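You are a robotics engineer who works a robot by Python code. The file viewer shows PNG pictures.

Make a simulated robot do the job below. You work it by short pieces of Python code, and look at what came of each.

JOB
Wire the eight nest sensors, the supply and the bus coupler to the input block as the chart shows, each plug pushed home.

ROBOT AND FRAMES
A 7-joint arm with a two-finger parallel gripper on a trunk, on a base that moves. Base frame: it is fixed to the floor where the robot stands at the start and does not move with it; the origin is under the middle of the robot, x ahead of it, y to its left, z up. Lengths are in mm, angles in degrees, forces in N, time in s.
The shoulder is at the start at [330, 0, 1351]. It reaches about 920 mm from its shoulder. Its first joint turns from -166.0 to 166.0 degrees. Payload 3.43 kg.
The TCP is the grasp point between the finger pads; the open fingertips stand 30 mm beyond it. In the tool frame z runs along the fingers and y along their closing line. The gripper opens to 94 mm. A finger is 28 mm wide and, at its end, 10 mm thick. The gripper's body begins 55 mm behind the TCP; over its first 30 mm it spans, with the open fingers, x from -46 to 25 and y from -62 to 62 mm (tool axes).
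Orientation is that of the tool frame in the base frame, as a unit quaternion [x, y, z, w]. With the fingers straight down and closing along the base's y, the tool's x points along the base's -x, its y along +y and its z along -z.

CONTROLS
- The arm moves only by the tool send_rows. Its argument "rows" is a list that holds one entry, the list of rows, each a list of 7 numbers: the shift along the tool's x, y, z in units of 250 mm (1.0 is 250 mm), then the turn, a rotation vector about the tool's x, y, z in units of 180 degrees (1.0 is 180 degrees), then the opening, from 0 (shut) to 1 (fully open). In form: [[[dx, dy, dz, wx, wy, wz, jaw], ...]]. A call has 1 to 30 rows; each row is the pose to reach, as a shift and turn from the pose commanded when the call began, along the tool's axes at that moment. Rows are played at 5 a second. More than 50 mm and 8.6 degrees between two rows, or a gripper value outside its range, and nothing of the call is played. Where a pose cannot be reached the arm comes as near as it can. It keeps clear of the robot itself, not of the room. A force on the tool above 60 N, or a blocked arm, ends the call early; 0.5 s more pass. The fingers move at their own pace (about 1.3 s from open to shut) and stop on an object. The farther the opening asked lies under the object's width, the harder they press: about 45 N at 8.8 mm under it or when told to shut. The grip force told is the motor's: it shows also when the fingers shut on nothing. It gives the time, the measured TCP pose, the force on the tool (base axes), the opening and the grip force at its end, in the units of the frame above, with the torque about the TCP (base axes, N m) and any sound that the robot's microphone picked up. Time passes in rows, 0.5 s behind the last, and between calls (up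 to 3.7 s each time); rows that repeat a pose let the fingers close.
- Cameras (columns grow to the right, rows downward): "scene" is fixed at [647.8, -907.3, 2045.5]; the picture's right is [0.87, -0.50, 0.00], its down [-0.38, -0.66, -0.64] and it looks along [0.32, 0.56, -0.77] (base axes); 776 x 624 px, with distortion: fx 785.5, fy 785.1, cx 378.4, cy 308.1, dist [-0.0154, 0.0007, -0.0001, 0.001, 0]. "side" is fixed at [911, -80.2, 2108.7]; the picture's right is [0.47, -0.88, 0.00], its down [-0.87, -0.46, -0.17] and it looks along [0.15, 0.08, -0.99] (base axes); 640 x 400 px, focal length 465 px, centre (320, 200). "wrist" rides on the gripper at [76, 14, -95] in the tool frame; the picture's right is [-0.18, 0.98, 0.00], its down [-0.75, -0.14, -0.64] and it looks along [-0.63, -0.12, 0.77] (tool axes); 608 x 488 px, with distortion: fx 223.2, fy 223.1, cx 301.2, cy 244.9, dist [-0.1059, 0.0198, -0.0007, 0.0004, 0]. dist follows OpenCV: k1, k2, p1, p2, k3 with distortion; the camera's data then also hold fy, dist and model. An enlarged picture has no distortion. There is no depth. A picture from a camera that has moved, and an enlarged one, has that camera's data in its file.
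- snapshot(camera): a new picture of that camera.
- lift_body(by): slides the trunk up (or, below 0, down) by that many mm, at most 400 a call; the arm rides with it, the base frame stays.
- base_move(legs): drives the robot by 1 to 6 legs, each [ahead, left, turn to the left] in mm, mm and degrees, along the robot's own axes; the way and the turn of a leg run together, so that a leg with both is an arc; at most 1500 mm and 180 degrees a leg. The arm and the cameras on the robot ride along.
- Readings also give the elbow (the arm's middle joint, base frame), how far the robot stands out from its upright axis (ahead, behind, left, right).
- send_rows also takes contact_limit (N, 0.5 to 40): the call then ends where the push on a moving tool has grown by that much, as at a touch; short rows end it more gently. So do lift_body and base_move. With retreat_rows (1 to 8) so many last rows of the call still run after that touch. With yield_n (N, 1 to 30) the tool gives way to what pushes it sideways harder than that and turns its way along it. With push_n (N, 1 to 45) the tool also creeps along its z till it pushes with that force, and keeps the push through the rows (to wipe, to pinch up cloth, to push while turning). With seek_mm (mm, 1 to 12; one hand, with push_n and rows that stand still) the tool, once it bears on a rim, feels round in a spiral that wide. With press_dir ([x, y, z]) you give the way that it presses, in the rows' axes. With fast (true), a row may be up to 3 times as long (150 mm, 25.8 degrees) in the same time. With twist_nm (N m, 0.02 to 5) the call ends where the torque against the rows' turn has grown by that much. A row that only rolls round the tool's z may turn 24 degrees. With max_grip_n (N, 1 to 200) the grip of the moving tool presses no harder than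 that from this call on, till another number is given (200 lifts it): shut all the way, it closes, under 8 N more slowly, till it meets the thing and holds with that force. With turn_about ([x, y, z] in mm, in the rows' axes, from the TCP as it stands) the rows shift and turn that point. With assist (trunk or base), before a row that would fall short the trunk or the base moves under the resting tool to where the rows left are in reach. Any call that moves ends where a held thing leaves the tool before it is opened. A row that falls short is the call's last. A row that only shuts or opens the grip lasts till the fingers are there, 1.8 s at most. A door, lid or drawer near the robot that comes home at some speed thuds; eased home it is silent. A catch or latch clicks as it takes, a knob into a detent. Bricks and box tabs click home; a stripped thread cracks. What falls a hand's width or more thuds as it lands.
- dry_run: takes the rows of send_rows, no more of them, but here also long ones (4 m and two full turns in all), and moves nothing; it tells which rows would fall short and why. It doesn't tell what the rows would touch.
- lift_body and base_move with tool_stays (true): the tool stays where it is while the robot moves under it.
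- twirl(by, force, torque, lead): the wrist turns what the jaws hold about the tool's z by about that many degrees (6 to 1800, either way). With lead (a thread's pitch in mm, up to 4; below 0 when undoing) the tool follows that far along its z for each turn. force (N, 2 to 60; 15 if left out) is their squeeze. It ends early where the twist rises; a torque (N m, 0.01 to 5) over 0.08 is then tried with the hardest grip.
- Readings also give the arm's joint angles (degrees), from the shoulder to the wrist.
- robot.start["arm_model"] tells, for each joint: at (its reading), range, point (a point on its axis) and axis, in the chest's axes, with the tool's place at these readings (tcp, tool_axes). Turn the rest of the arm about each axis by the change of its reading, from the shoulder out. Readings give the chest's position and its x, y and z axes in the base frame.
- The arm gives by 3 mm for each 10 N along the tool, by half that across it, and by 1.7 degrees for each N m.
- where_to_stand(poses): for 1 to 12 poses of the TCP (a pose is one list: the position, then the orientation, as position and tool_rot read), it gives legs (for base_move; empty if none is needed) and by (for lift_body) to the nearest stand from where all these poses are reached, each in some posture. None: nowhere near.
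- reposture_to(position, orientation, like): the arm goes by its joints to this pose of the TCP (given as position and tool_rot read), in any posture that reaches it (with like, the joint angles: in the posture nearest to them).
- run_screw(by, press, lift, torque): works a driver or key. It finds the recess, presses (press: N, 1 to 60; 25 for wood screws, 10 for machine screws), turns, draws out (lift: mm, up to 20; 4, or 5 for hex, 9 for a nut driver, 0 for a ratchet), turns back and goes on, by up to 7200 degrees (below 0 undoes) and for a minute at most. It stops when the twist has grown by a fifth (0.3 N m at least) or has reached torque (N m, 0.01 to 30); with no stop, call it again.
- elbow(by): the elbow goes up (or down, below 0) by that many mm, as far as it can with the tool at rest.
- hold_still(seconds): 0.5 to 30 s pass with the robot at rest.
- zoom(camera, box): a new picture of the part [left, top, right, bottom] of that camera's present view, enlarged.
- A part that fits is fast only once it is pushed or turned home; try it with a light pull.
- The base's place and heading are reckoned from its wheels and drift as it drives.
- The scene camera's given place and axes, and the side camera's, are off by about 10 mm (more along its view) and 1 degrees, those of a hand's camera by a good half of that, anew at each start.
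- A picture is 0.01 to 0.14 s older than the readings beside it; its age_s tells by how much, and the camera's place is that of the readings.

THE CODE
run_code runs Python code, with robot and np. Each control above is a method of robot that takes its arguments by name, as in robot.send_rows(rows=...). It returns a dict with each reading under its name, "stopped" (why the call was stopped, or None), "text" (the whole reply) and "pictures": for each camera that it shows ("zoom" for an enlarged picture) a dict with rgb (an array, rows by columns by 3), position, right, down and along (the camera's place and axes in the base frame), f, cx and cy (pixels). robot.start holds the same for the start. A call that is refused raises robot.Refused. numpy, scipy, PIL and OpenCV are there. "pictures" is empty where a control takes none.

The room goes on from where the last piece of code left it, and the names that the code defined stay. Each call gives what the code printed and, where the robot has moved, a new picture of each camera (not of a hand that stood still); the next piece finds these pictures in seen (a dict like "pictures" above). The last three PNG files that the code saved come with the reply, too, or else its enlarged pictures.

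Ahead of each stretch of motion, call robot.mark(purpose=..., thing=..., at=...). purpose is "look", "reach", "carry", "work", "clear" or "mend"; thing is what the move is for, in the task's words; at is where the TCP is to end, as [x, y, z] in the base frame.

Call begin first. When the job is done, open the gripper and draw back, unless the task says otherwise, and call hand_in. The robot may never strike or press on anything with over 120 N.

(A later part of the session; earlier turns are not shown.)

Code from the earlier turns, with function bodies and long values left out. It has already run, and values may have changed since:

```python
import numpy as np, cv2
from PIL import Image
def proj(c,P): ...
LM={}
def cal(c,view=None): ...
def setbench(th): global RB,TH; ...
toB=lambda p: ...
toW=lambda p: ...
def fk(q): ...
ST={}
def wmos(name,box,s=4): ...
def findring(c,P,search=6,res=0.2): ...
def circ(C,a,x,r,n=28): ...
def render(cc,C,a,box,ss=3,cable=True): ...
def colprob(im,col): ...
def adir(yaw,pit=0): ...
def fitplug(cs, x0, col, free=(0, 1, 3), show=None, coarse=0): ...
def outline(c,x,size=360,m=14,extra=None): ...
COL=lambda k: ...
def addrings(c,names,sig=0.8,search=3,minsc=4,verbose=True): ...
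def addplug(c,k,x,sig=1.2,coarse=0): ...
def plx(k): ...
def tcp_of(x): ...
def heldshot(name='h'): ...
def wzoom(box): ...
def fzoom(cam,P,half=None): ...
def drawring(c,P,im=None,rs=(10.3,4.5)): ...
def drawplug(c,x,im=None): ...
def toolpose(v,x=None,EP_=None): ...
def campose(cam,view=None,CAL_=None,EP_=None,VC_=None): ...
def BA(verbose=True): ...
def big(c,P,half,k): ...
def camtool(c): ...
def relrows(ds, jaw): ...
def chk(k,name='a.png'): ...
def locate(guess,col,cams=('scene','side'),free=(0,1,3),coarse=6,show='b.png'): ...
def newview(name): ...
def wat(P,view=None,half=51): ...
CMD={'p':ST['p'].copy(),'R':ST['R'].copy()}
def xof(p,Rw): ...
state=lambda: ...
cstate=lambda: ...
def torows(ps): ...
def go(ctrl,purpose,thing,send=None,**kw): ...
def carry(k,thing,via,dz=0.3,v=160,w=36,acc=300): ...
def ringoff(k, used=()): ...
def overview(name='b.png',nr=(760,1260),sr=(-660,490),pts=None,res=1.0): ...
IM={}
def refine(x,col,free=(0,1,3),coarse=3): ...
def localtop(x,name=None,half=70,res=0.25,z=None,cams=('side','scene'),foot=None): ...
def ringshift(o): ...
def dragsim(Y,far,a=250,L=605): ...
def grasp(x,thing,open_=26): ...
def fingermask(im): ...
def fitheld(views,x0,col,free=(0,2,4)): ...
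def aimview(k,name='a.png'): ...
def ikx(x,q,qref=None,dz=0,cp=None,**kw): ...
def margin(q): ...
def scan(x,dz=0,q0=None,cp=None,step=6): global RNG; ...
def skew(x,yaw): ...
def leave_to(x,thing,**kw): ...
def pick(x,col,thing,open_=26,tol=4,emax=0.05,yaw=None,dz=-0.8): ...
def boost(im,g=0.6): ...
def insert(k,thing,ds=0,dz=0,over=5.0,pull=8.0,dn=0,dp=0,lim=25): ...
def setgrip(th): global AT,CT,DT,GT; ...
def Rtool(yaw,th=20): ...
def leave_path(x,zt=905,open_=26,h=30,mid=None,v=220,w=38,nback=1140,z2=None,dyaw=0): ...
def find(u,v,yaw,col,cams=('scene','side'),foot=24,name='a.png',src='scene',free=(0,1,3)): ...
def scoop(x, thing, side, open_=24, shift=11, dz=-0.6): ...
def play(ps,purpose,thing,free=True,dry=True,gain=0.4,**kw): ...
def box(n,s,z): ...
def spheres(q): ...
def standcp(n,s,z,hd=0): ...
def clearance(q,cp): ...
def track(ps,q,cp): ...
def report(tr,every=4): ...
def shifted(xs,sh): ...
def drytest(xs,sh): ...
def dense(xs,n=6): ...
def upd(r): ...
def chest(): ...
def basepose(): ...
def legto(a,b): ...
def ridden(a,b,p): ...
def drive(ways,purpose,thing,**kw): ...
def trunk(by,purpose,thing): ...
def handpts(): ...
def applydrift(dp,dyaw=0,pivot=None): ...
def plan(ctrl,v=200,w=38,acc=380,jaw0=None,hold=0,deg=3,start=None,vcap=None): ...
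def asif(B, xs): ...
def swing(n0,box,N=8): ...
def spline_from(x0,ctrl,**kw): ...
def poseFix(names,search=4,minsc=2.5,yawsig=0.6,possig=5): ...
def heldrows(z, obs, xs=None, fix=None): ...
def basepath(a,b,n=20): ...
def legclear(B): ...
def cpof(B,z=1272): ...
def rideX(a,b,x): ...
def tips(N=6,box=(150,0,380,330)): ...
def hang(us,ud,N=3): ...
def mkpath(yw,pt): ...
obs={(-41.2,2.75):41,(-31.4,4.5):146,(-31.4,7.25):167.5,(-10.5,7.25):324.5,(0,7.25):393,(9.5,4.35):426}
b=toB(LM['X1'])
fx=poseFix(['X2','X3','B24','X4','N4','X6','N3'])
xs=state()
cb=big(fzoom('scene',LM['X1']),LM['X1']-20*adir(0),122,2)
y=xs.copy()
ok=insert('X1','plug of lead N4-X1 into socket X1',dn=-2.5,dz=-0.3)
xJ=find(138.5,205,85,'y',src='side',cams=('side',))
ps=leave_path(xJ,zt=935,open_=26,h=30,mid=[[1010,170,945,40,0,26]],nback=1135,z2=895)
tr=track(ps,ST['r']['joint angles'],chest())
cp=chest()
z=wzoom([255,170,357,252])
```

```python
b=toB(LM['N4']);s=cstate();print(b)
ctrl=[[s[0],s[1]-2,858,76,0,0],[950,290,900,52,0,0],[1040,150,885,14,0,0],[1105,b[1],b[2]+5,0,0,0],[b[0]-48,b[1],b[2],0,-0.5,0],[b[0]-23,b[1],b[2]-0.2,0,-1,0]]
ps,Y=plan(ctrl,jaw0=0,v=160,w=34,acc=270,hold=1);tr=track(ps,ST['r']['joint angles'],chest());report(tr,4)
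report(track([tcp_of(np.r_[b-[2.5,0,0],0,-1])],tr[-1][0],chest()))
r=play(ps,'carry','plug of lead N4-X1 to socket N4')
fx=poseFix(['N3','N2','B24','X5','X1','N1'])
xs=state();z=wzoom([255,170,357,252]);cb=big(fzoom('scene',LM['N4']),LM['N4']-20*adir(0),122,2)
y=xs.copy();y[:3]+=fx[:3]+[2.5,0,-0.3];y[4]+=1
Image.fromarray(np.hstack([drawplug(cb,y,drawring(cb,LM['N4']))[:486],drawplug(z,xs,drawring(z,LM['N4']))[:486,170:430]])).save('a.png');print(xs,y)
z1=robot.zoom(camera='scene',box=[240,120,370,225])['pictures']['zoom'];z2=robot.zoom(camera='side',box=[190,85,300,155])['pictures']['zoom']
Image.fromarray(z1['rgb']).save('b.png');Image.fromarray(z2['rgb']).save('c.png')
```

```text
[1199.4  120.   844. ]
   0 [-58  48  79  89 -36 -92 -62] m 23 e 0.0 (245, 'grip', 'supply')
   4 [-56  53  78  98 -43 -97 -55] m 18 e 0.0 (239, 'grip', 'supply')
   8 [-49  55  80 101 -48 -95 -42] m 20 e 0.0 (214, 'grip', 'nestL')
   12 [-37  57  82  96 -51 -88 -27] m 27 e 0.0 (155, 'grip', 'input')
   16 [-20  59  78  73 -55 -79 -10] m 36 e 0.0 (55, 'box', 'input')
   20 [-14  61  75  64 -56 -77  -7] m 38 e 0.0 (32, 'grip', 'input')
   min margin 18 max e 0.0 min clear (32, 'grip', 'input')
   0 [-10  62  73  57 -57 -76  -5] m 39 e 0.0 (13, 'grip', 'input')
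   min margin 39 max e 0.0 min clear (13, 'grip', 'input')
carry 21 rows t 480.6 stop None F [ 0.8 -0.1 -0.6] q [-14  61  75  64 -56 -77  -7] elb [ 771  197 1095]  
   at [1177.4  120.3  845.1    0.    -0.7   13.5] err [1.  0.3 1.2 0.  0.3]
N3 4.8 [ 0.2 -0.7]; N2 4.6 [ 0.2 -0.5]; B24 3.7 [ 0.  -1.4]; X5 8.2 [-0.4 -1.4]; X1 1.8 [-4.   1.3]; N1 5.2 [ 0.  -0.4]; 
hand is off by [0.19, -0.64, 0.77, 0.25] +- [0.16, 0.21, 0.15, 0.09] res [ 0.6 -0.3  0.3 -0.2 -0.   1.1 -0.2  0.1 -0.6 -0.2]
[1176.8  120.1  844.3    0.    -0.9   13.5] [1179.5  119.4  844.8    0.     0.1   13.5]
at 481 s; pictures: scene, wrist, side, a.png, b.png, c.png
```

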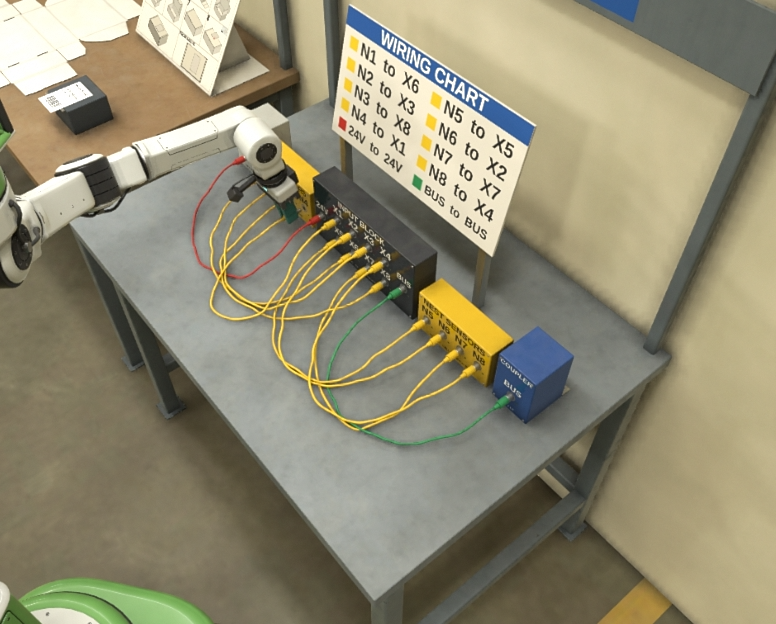

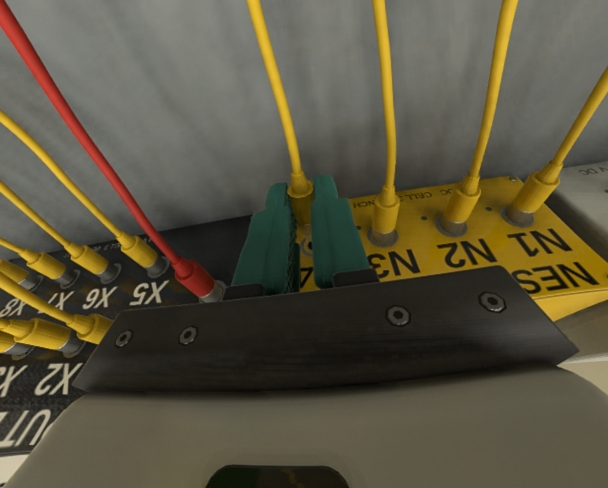

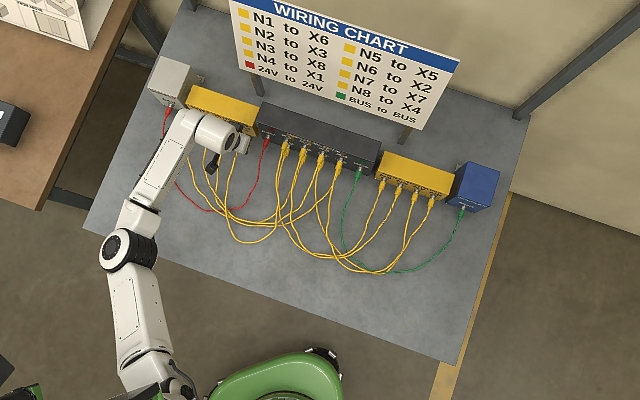

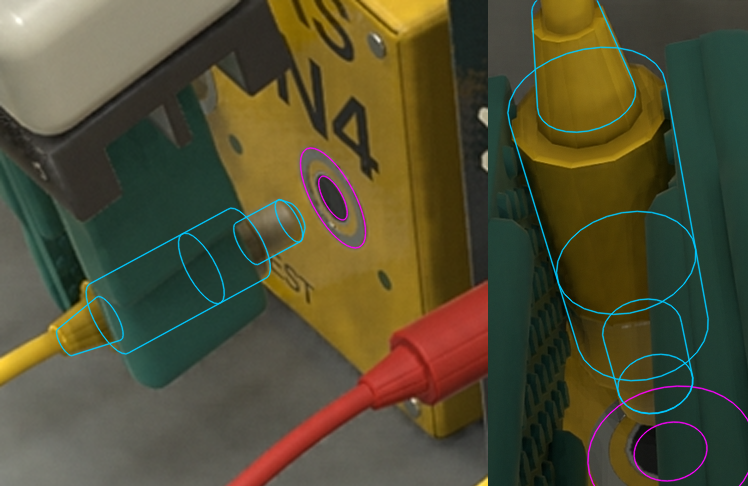

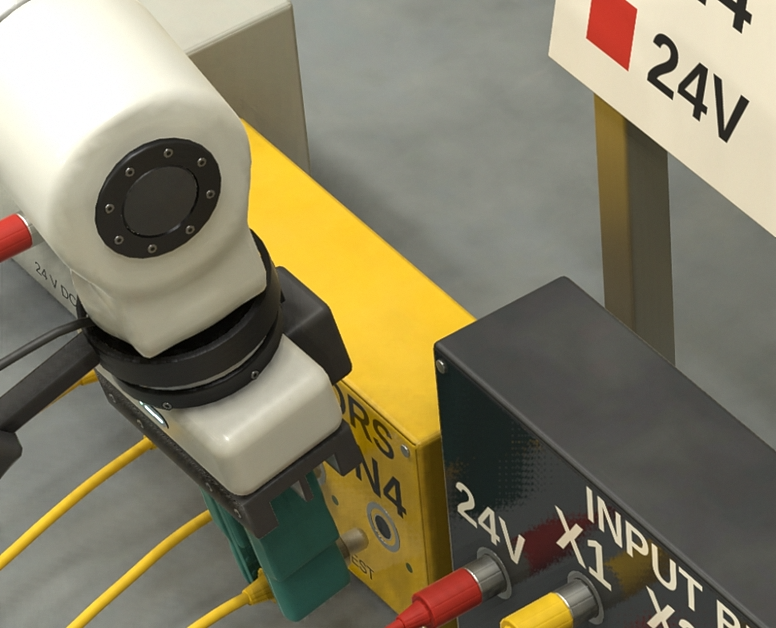

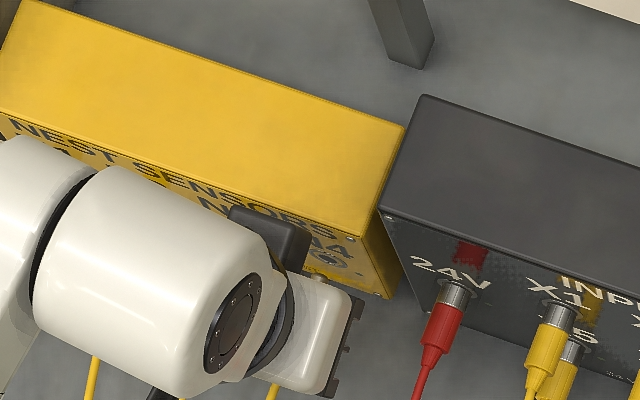

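```python
applydrift(toW([fx[0],fx[1],0]),fx[3]*0.5)
ok=insert('N4','plug of lead N4-X1 into socket N4',dn=-2.2,dz=-0.4);print(ok)
a,b_=chk('N4')
```

```text
work 11 rows t 483.1 stop None F [-10.8  -0.6   3. ] q [ -9  62  73  56 -57 -76  -4] elb [ 797  175 1109] {'heard': 'snap'} 
   at [1198.2  119.5  843.9    0.2   -1.5   13.5] err [-4.  -0.5  0.3  0.  -0.7]
work 5 rows t 484.1 stop None F [ 9.4  1.2 -0.4] q [-10  62  73  58 -56 -76  -6] elb [ 791  183 1103]  
   at [1196.1  120.6  843.6    0.3   -0.3   13.5] err [ 1.9  0.7 -0.1  0.1  0.5]
   gave 2.1 short of face 1.1
True
at 484 s; pictures: scene, wrist, side, a.png
```

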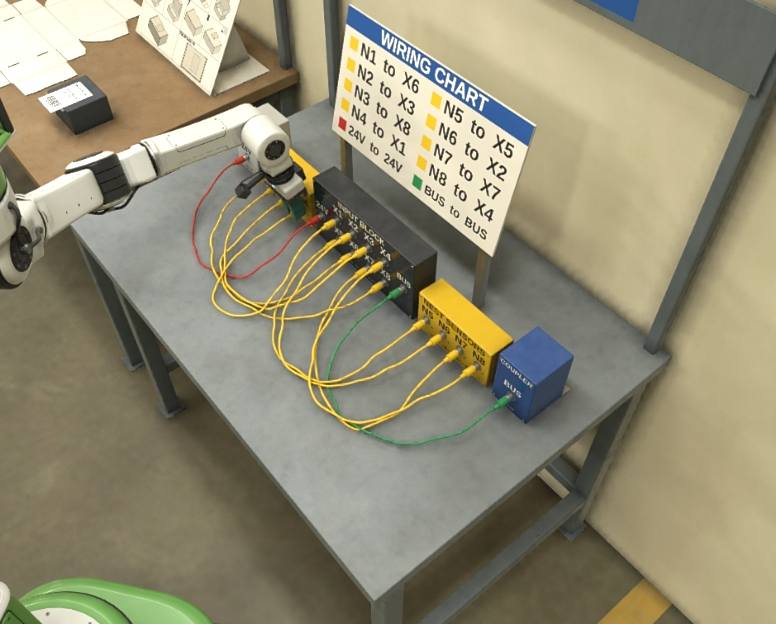

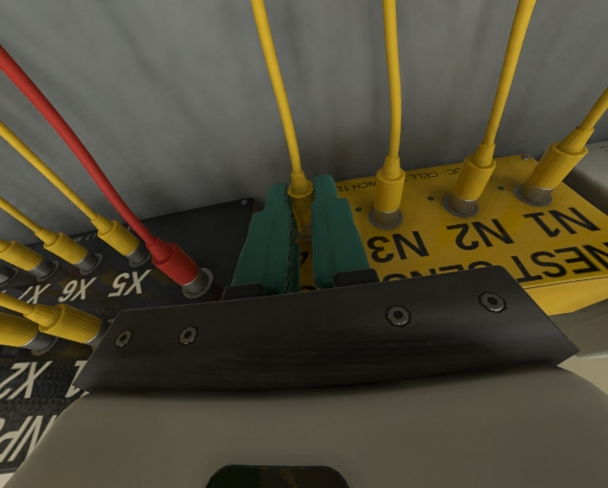

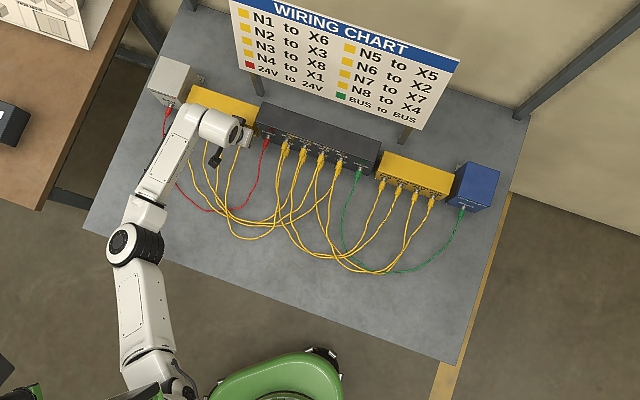

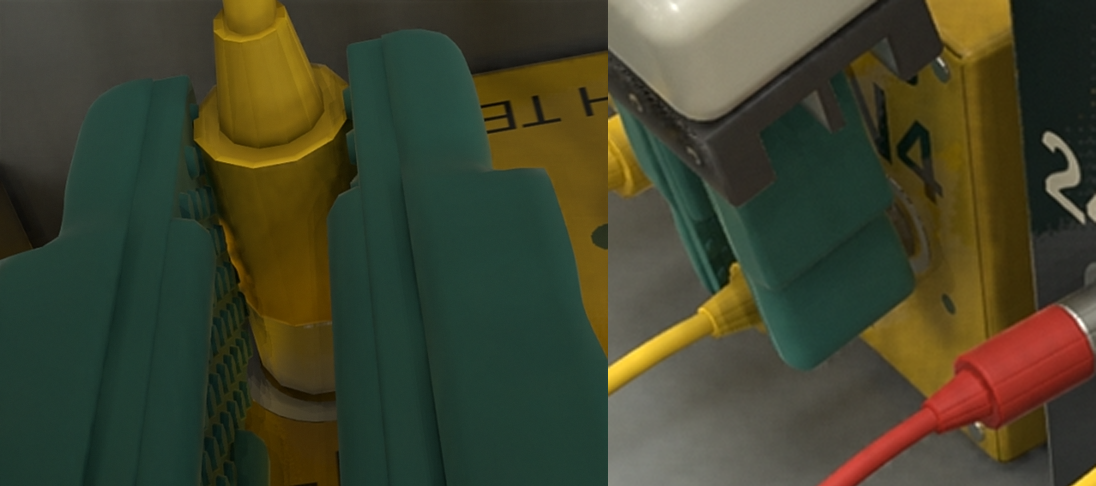

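```python
s=cstate()
ps,Y=plan([[s[0]-5,s[1],s[2]+22,s[3],s[4],27],[1135,s[1]+5,935,0,0,27],[1020,220,1010,15,8,70],[900,340,1040,30,14,94]],v=220,w=38,jaw0=27);ps=[(CMD['p'],CMD['R'],27)]+ps
report(track(ps,ST['r']['joint angles'],chest()),4)
r=play(ps,'clear','hand clear of the wired sockets')
def zz(cam,box): return robot.zoom(camera=cam,box=box)['pictures']['zoom']['rgb']
Image.fromarray(np.hstack([zz('scene',[212,130,342,235]),zz('scene',[300,190,430,295+0])])).save('a.png')
Image.fromarray(np.hstack([zz('scene',[320,225,450,330]),zz('scene',[400,305,545,422])])).save('b.png')
Image.fromarray(np.vstack([np.hstack([zz('side',[148,80,260,150]),zz('side',[256,118,376,193])]),np.hstack([zz('side',[366,155,486,230]),zz('side',[150,90,490,302])])])).save('c.png')
```

```text
0 [-11  62  73  58 -57 -76  -5] m 39 e 0.0 (15, 'grip', 'input')
   4 [-25  64  74  82 -58 -87 -15] m 28 e 0.0 (101, 'grip', 'input')
   8 [-48  64  73 106 -59 -93 -24] m 22 e 0.0 (258, 'grip', 'input')
   12 [-67  63  70 113 -59 -93 -23] m 22 e 0.0 (352, 'grip', 'supply')
   14 [-69  63  70 113 -59 -93 -22] m 22 e 0.0 (364, 'grip', 'supply')
   min margin 21 max e 0.0 min clear (15, 'grip', 'input')
clear 15 rows t 488.4 stop None F [ 0.1  0.1 -0.8] q [-69  62  69 114 -59 -94 -22] elb [ 475  281 1108]  
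   at [ 898.8  338.8 1041.1   30.2   14.1   94.1] err [-1.2 -1.2  1.1  0.2  0.1]
at 488 s; pictures: scene, wrist, side, a.png, b.png, c.png
```

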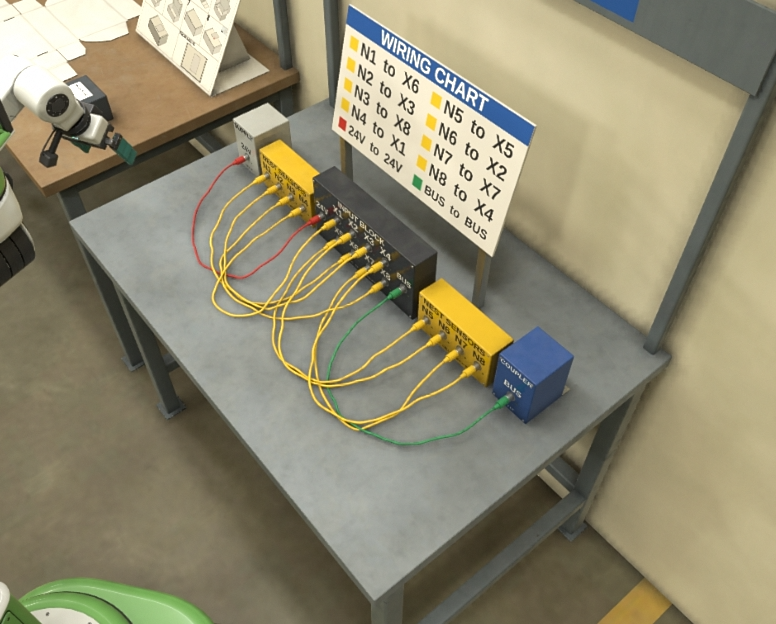

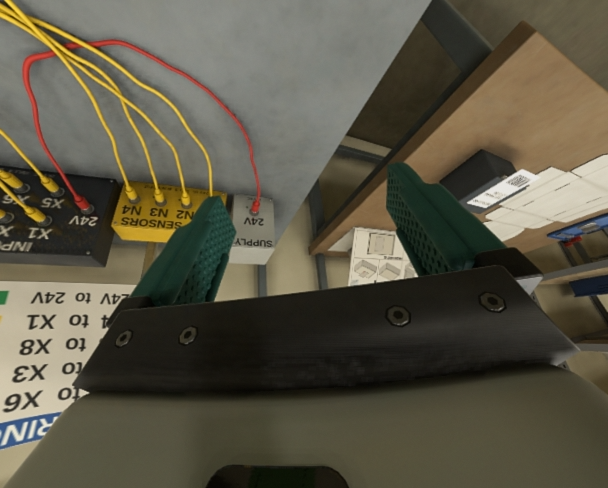

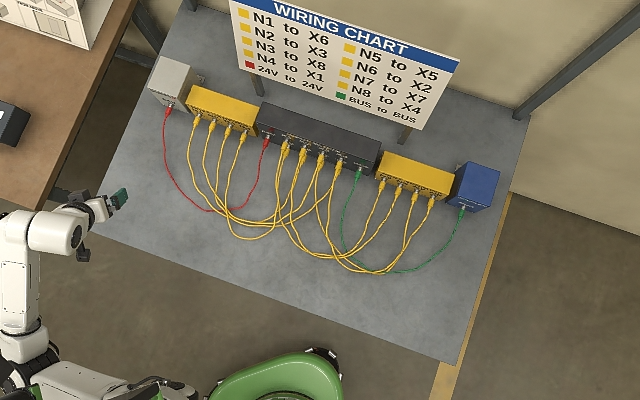

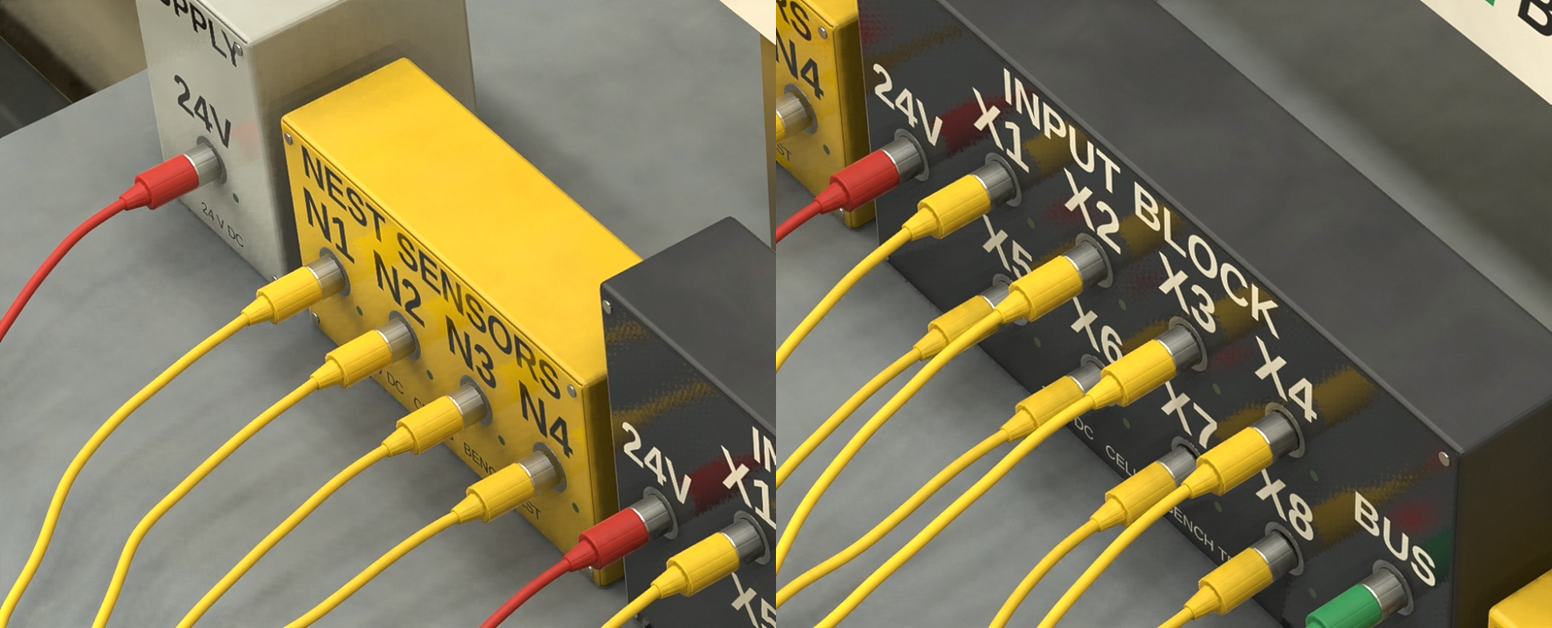

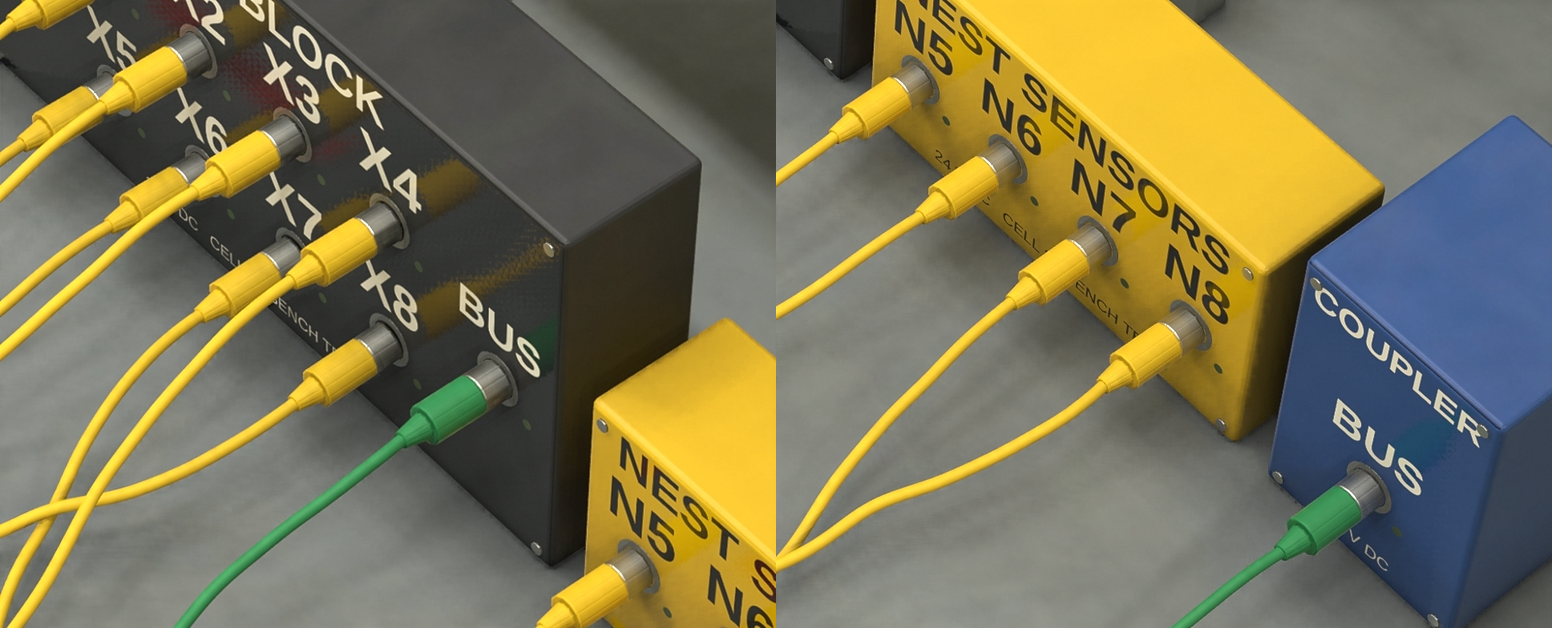

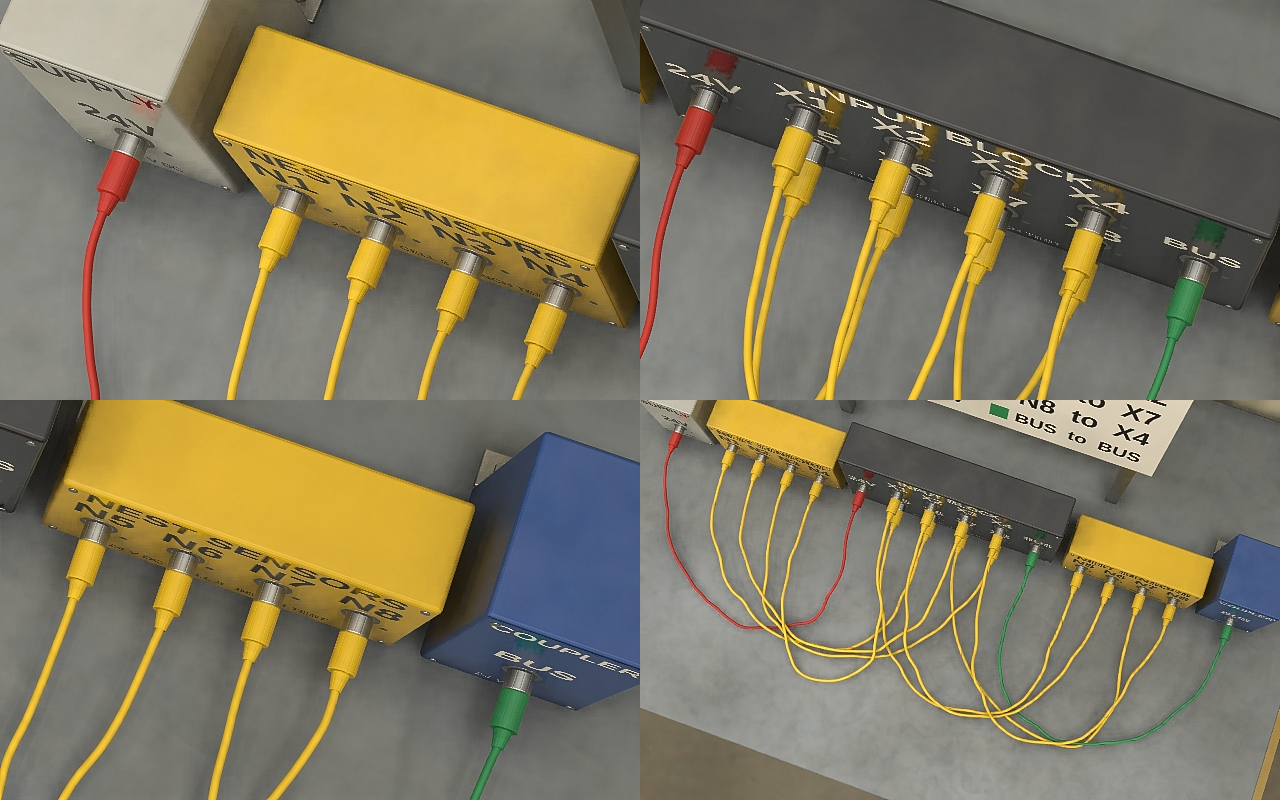

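```python
out={}
for k in ['S24','N1','N2','N3','N4','B24','X1','X2','X3','X4','X5','X6','X7','X8','BBUS','N5','N6','N7','N8','CBUS']:
    col='r' if k in('S24','B24') else 'g' if 'BUS' in k else 'y'
    b=toB(LM[k]);c=fzoom('scene',LM[k]-20*adir(0));x,e=fitplug([c],list(b)+[0,0],col,free=(0,));out[k]=(round(float(b[0]-x[0]),1),round(float(e),3))
print(out)
z=robot.zoom(camera='scene',box=[180,160,530,455])['pictures']['zoom'];Image.fromarray(cv2.resize(z['rgb'],None,fx=1.5,fy=1.5,interpolation=cv2.INTER_CUBIC)).save('a.png')
```

```text
{'S24': (0.7, 0.01), 'N1': (0.6, 0.099), 'N2': (0.5, 0.137), 'N3': (0.5, 0.135), 'N4': (1.7, 0.133), 'B24': (0.8, 0.011), 'X1': (0.7, 0.016), 'X2': (0.5, 0.051), 'X3': (0.9, 0.053), 'X4': (1.4, 0.055), 'X5': (0.6, 0.144), 'X6': (0.7, 0.144), 'X7': (1.4, 0.188), 'X8': (1.8, 0.057), 'BBUS': (0.8, 0.016), 'N5': (0.5, 0.117), 'N6': (0.5, 0.144), 'N7': (0.7, 0.137), 'N8': (0.4, 0.152), 'CBUS': (0.8, 0.037)}
at 488 s; pictures: a.png
```

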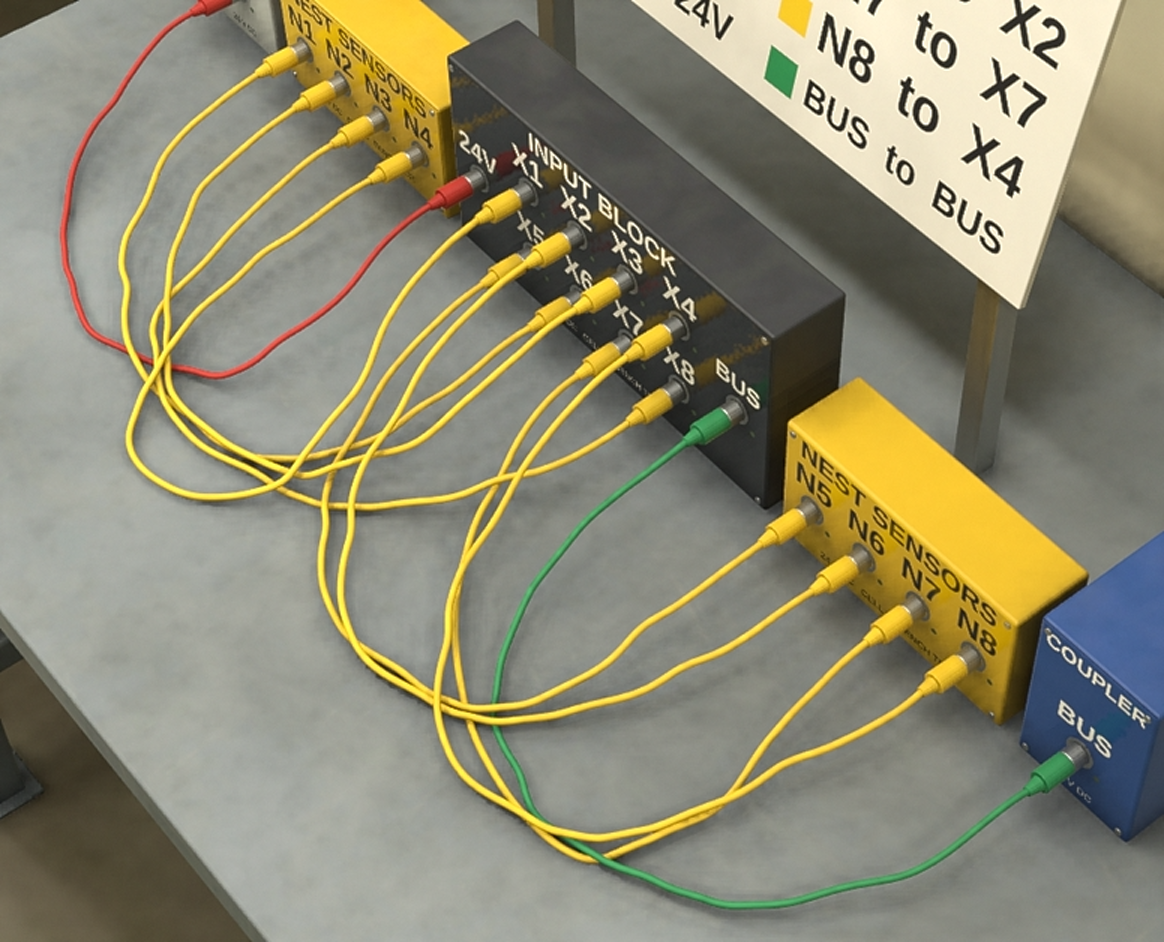

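```python
rows=[]
for cam in('scene','side'):
    ims=[]
    for k in['N3','N4','X1','X4','X8','X7']:
        c=fzoom(cam,LM[k]);cb=big(c,LM[k]-10*adir(0),62 if cam=='scene' else 45,2 if cam=='scene' else 2.75);im=cv2.resize(cb['rgb'],(250,250),interpolation=cv2.INTER_CUBIC).copy();cv2.putText(im,k,(5,20),0,0.7,(255,0,255),2);ims.append(im)
    rows.append(np.hstack(ims))
Image.fromarray(np.vstack(rows)).save('a.png')
for k in['N3','N4','X1','X2','X3','X4','X7','X8']:
    b=toB(LM[k]);cs=[fzoom(c,LM[k]-20*adir(0)) for c in('scene','side')];x,e=fitplug(cs,list(b)+[0,0],'y',free=(0,1,2));print(k,np.round(x[:3]-b,1),round(e,3))
```

```text
N3 [-0.4  0.1 -0.7] 0.083
N4 [-1.9  0.1  0.7] 0.079
X1 [-1.1 -0.4  0.8] 0.061
X2 [-0.7 -0.3  0.2] 0.08
X3 [-0.7  0.2 -0.1] 0.079
X4 [-1.7 -0.6  0.7] 0.078
X7 [-0.3  0.6 -3. ] 0.225
X8 [-0.3  0.4 -2.5] 0.117
at 488 s; pictures: a.png
```

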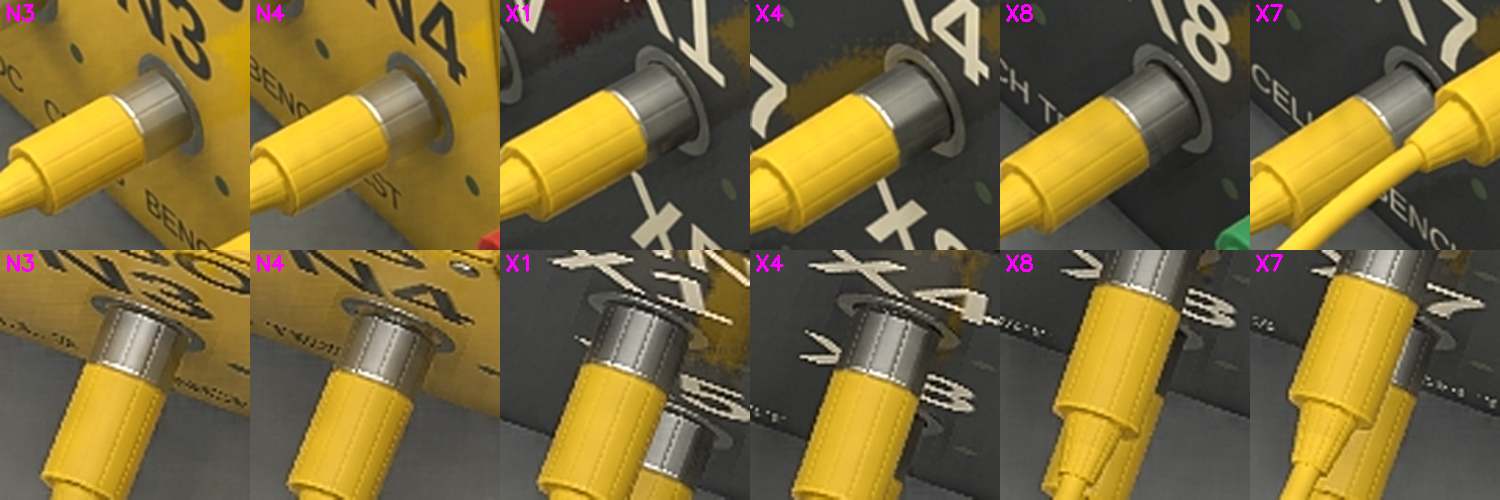

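```python
b=toB(LM['N4']);tg=[b[0]-4.2,b[1],b[2]-0.3,0,0,26]
ps,Y=plan([[1020,220,1010,15,8,50],[1135,b[1]+3,935,0,0,26],[tg[0]-5,b[1],b[2]+36,0,0,26],[tg[0]-1,b[1],b[2]+12,0,0,26],tg],v=200,w=38,acc=300,hold=1,vcap=lambda d:200 if d[2]>900 else 70+2.3*max(0,d[2]-844))
report(track(ps,ST['r']['joint angles'],chest()),6)
r=play(ps,'mend','plug in socket N4, standing 1 mm proud')
fx=poseFix(['N3','N2','B24','X5','N1'])
z=wzoom([255,170,357,252]);Image.fromarray(z['rgb']).save('a.png');print(state())
```

```text
0 [-68  62  69 113 -59 -94 -22] m 21 e 0.0 (361, 'grip', 'supply')
   6 [-40  63  73 100 -58 -92 -22] m 23 e 0.0 (207, 'grip', 'input')
   12 [-12  62  73  61 -56 -77  -6] m 38 e 0.0 (18, 'grip', 'input')
   15 [-11  61  73  59 -56 -75  -5] m 40 e 0.0 (16, 'grip', 'input')
   min margin 21 max e 0.0 min clear (16, 'grip', 'input')
mend 16 rows t 492.0 stop None F [ 0.4 -0.8 -0.5] q [-10  61  73  59 -56 -76  -5] elb [ 790  183 1100]  
   at [1195.1  121.   843.3    0.1   -0.3   26.4] err [-0.1  1.1 -0.4  0.1 -0.3]
N3 3.7 [-0.3  0.8]; N2 4.7 [-0.7  0.8]; B24 9.3 [0.2 0.9]; X5 4.8 [0.4 1.4]; N1 4.8 [-0.9  0.6]; 
hand is off by [-0.53, 0.54, -0.46, -0.1] +- [0.19, 0.22, 0.16, 0.1] res [-1.2  0.2 -0.2  0.1 -0.7 -0.1  1.  -1.   0.7  0.4]
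[1195.1  120.4  843.6    0.    -0.1   26.4]
at 492 s; pictures: scene, wrist, side, a.png
```

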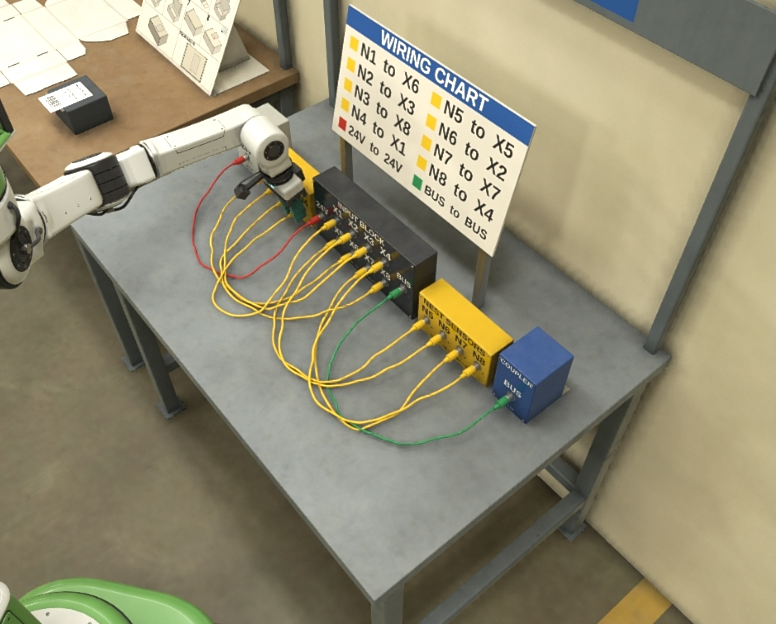

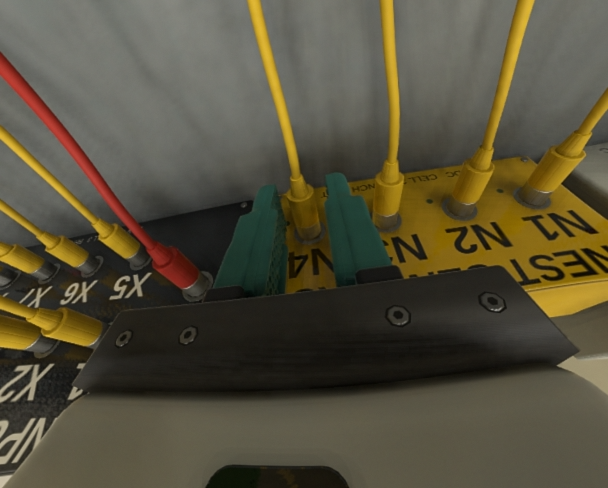

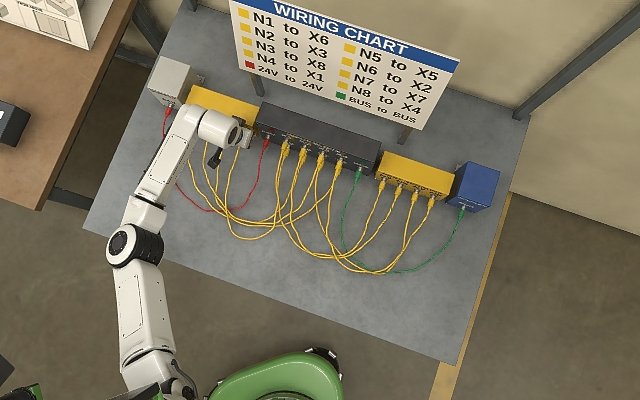

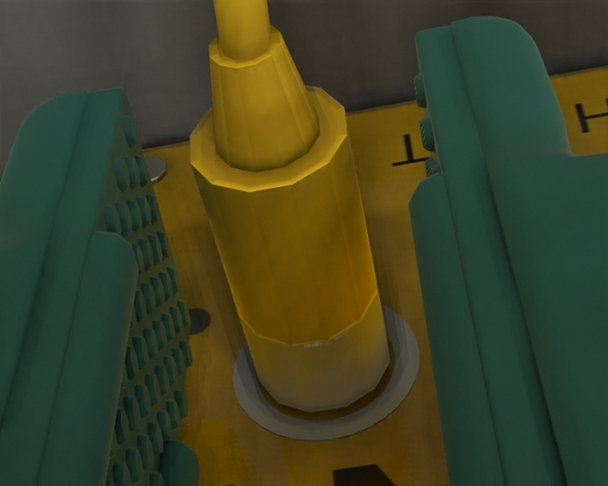

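```python
def press(thing,ds=0,dz=0,dist=6.0):
    p,R=CMD['p']+toW([0,ds,dz]),CMD['R']
    r=play([(p,R,0)],'mend',thing,free=False,dry=False);print('width',r['width'],r.get('heard'))
    if not 12<r['width']<15.5: raise Exception('grip')
    p=CMD['p']
    r=play([(p+toW([n*dist,0,0]),R,0) for n in(.25,.5,.75,1,1,1)],'work',thing,free=False,dry=False,contact_limit=25);return r
r=press('plug in socket N4, pressed fully home',ds=-0.8,dz=0.4)
a,b_=chk('N4')
```

```text
mend 1 rows t 493.0 stop None F [ 0.5 -0.5 -0.2] q [-11  61  73  59 -56 -76  -5] elb [ 790  183 1100]  
   at [1194.2  119.9  843.1   -0.    -0.3   13.6] err [-0.9  0.3 -0.8 -0.  -0.2]
width 13.6 None
work 6 rows t 494.4 stop None F [-12.9   0.5   1.4] q [-10  62  73  58 -56 -76  -5] elb [ 795  179 1103]  
   at [1196.2  119.8  842.6    0.2   -1.1   13.6] err [-5.   0.2 -1.3  0.2 -1. ]
at 494 s; pictures: scene, wrist, side, a.png
```

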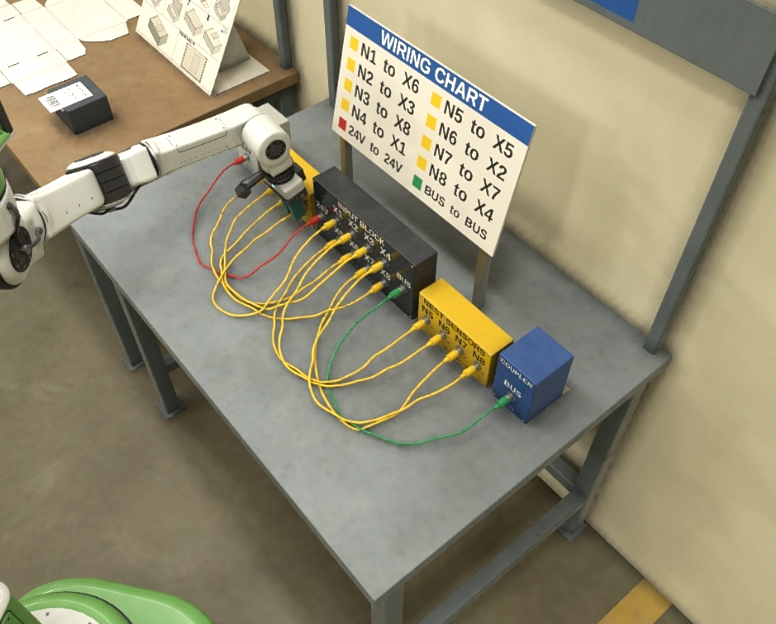

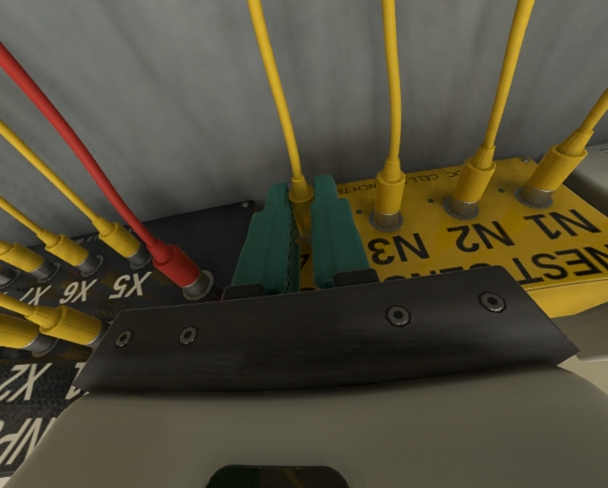

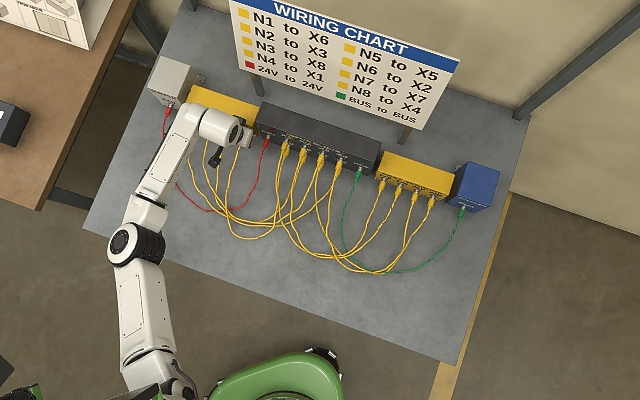

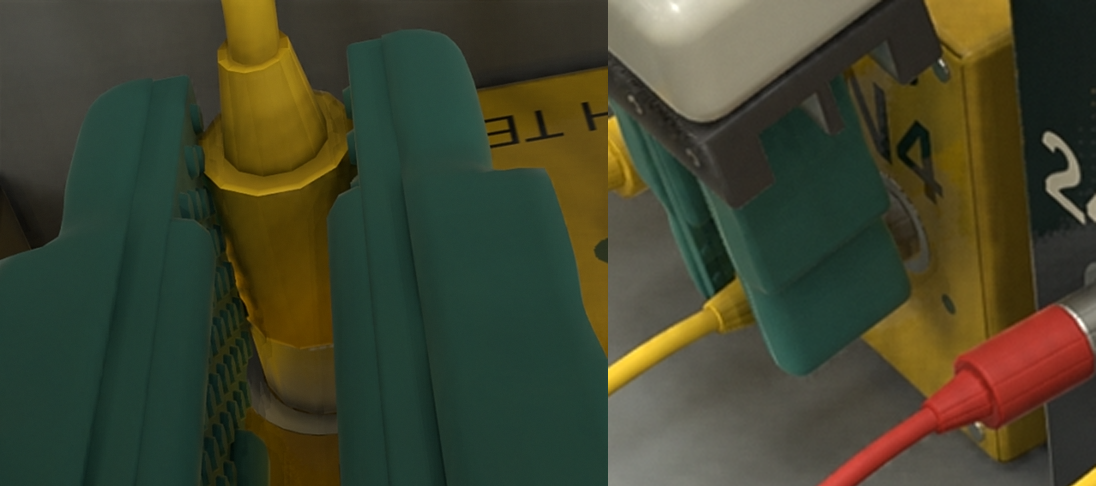

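```python
p,R=CMD['p'],CMD['R']
r=play([(p+toW([n,0,0]),R,0) for n in(1.3,2.6,2.6,2.6)],'work','plug in socket N4, pressed fully home',free=False,dry=False,contact_limit=15)
z1=wzoom([275,205,335,253])
p=CMD['p'];r=play([(p+toW([-3.5,0,0]),R,0),(p+toW([-6.5,0,0]),R,0),(p+toW([-6.5,0,0]),R,27)],'clear','plug in socket N4',free=False,dry=False)
z2=wzoom([275,205,335,253]);Image.fromarray(np.hstack([z1['rgb'],z2['rgb']])).save('a.png')
```

```text
work 4 rows t 495.4 stop None F [-22.9  -1.    2.3] q [ -9  62  73  57 -56 -76  -5] elb [ 795  178 1106]  
   at [1196.3  120.3  842.6    0.1   -1.3   13.6] err [-7.4  0.7 -1.4  0.  -1.2]
clear 3 rows t 496.5 stop None F [-0.3  0.5 -0.5] q [-10  61  73  58 -56 -76  -5] elb [ 791  182 1100]  
   at [1197.   118.9  843.8    0.1   -0.1   27.5] err [-0.2 -0.7 -0.1  0.  -0. ]
at 497 s; pictures: scene, wrist, side, a.png
```

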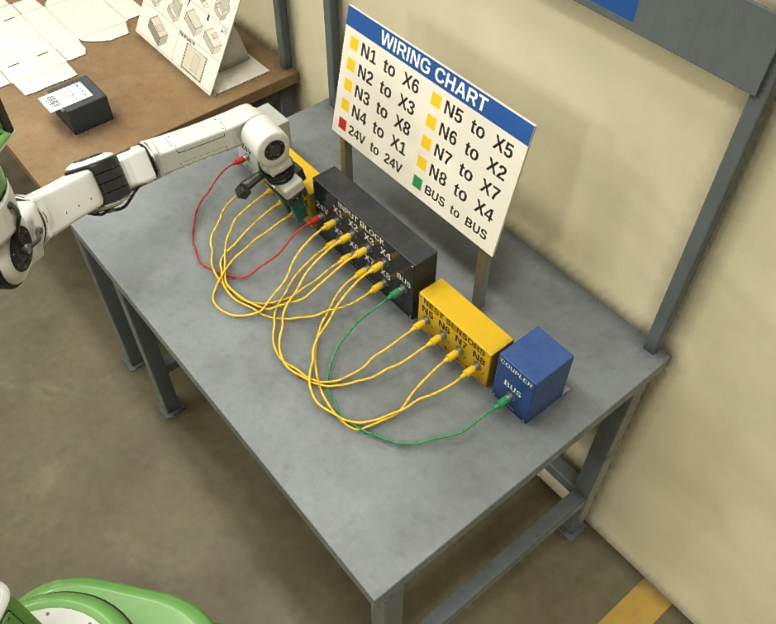

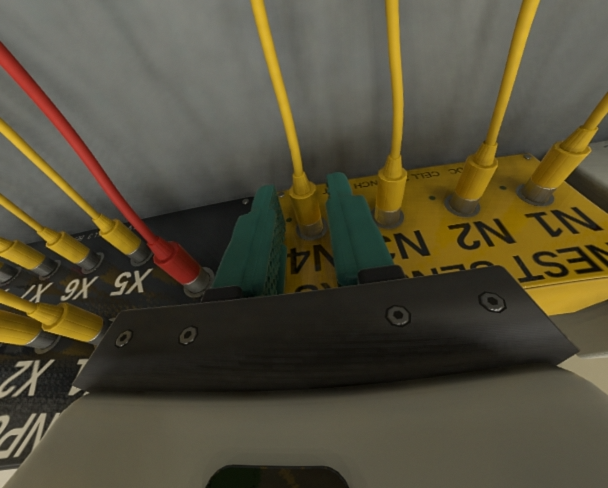

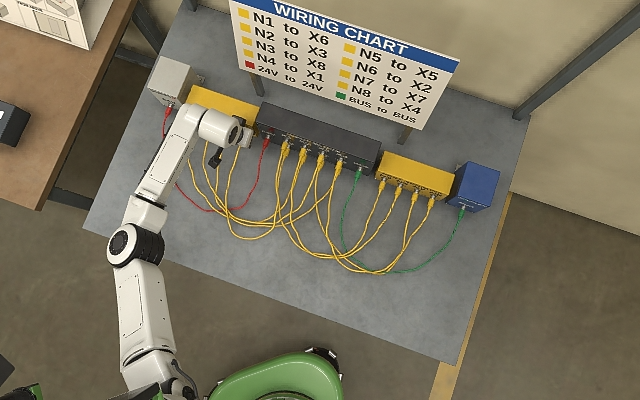

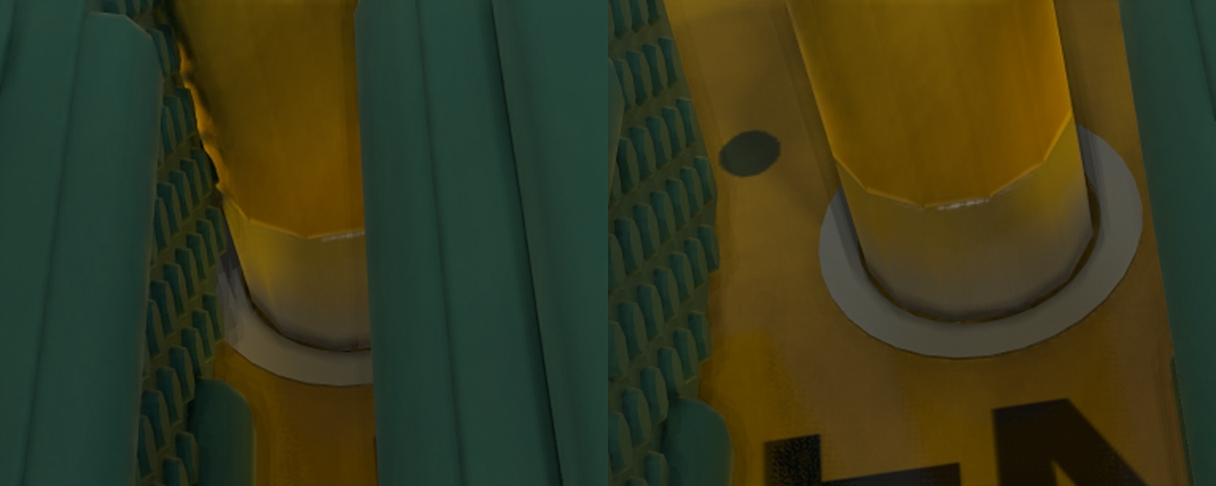

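```python
def leanx(k,back=33.0,up=23.5,th=30):
    x=np.r_[toB(LM[k]),0,th-GT];R=tcp_of(x)[1];return xof(LM[k]+toW([-back,0,up]),R)[:5]
for k in('X4','X8','X7'):
    x=leanx(k);p,R=tcp_of(x);print(k,x,toB(p),np.round(RB.T@R[:,2],3))
    print('  body edge rear/front',toB(p+R@[25,0,-55]),toB(p+R@[-25,0,-55]),'box',toB(p+R@[-46,0,-55]),'tip corners',toB(p+R@[13,0,30]),toB(p+R@[-13,0,30]))
# heights of the upper leads: draw guide points (n=1118) in the scene zoom
c=fzoom('scene',LM['X3']);cb=big(c,(LM['X3']+LM['X4'])/2+toW([-55,0,-20]),125,3);im=cb['rgb'].copy()
for k in('X2','X3','X4'):
    for dn in(60,80,100):
        for zz_,col in((904,(255,0,255)),(894,(0,255,255))):
            q=toB(LM[k])+[-dn,0,0];q[2]=zz_;cv2.circle(im,tuple(np.round(proj(cal(cb),toW(q))).astype(int).ravel()),3,col,-1)
Image.fromarray(im).save('a.png')
c=fzoom('side',LM['X3']);cb=big(c,(LM['X3']+LM['X4'])/2+toW([-45,0,-20]),66,6);im=cb['rgb'].copy()
for k in('X2','X3','X4'):
    for dn in(60,80,100):
        for zz_,col in((904,(255,0,255)),(894,(0,255,255))):
            q=toB(LM[k])+[-dn,0,0];q[2]=zz_;cv2.circle(im,tuple(np.round(proj(cal(cb),toW(q))).astype(int).ravel()),3,col,-1)
Image.fromarray(im).save('b.png')
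```

```text
X4 [1197.  -166.1  909.7    0.    17. ] [1165.9 -166.1  927.6] [ 0.5 -0.  -0.9]
  body edge rear/front [1116.8 -166.1  962.8] [1160.1 -166.1  987.8] box [1178.3 -166.1  998.3] tip corners [1169.7 -166.1  895.2] [1192.2 -166.1  908.2]
X8 [1197.  -166.   849.7    0.    17. ] [1165.9 -166.   867.6] [ 0.5 -0.  -0.9]
  body edge rear/front [1116.8 -166.   902.7] [1160.1 -166.   927.7] box [1178.3 -166.   938.2] tip corners [1169.7 -166.   835.1] [1192.2 -166.   848.1]
X7 [1197.1 -114.   849.7    0.    17. ] [1166.  -114.   867.6] [ 0.5 -0.  -0.9]
  body edge rear/front [1116.9 -114.   902.7] [1160.2 -114.   927.7] box [1178.4 -114.   938.2] tip corners [1169.8 -114.   835.1] [1192.3 -114.   848.1]
at 497 s; pictures: a.png, b.png
```

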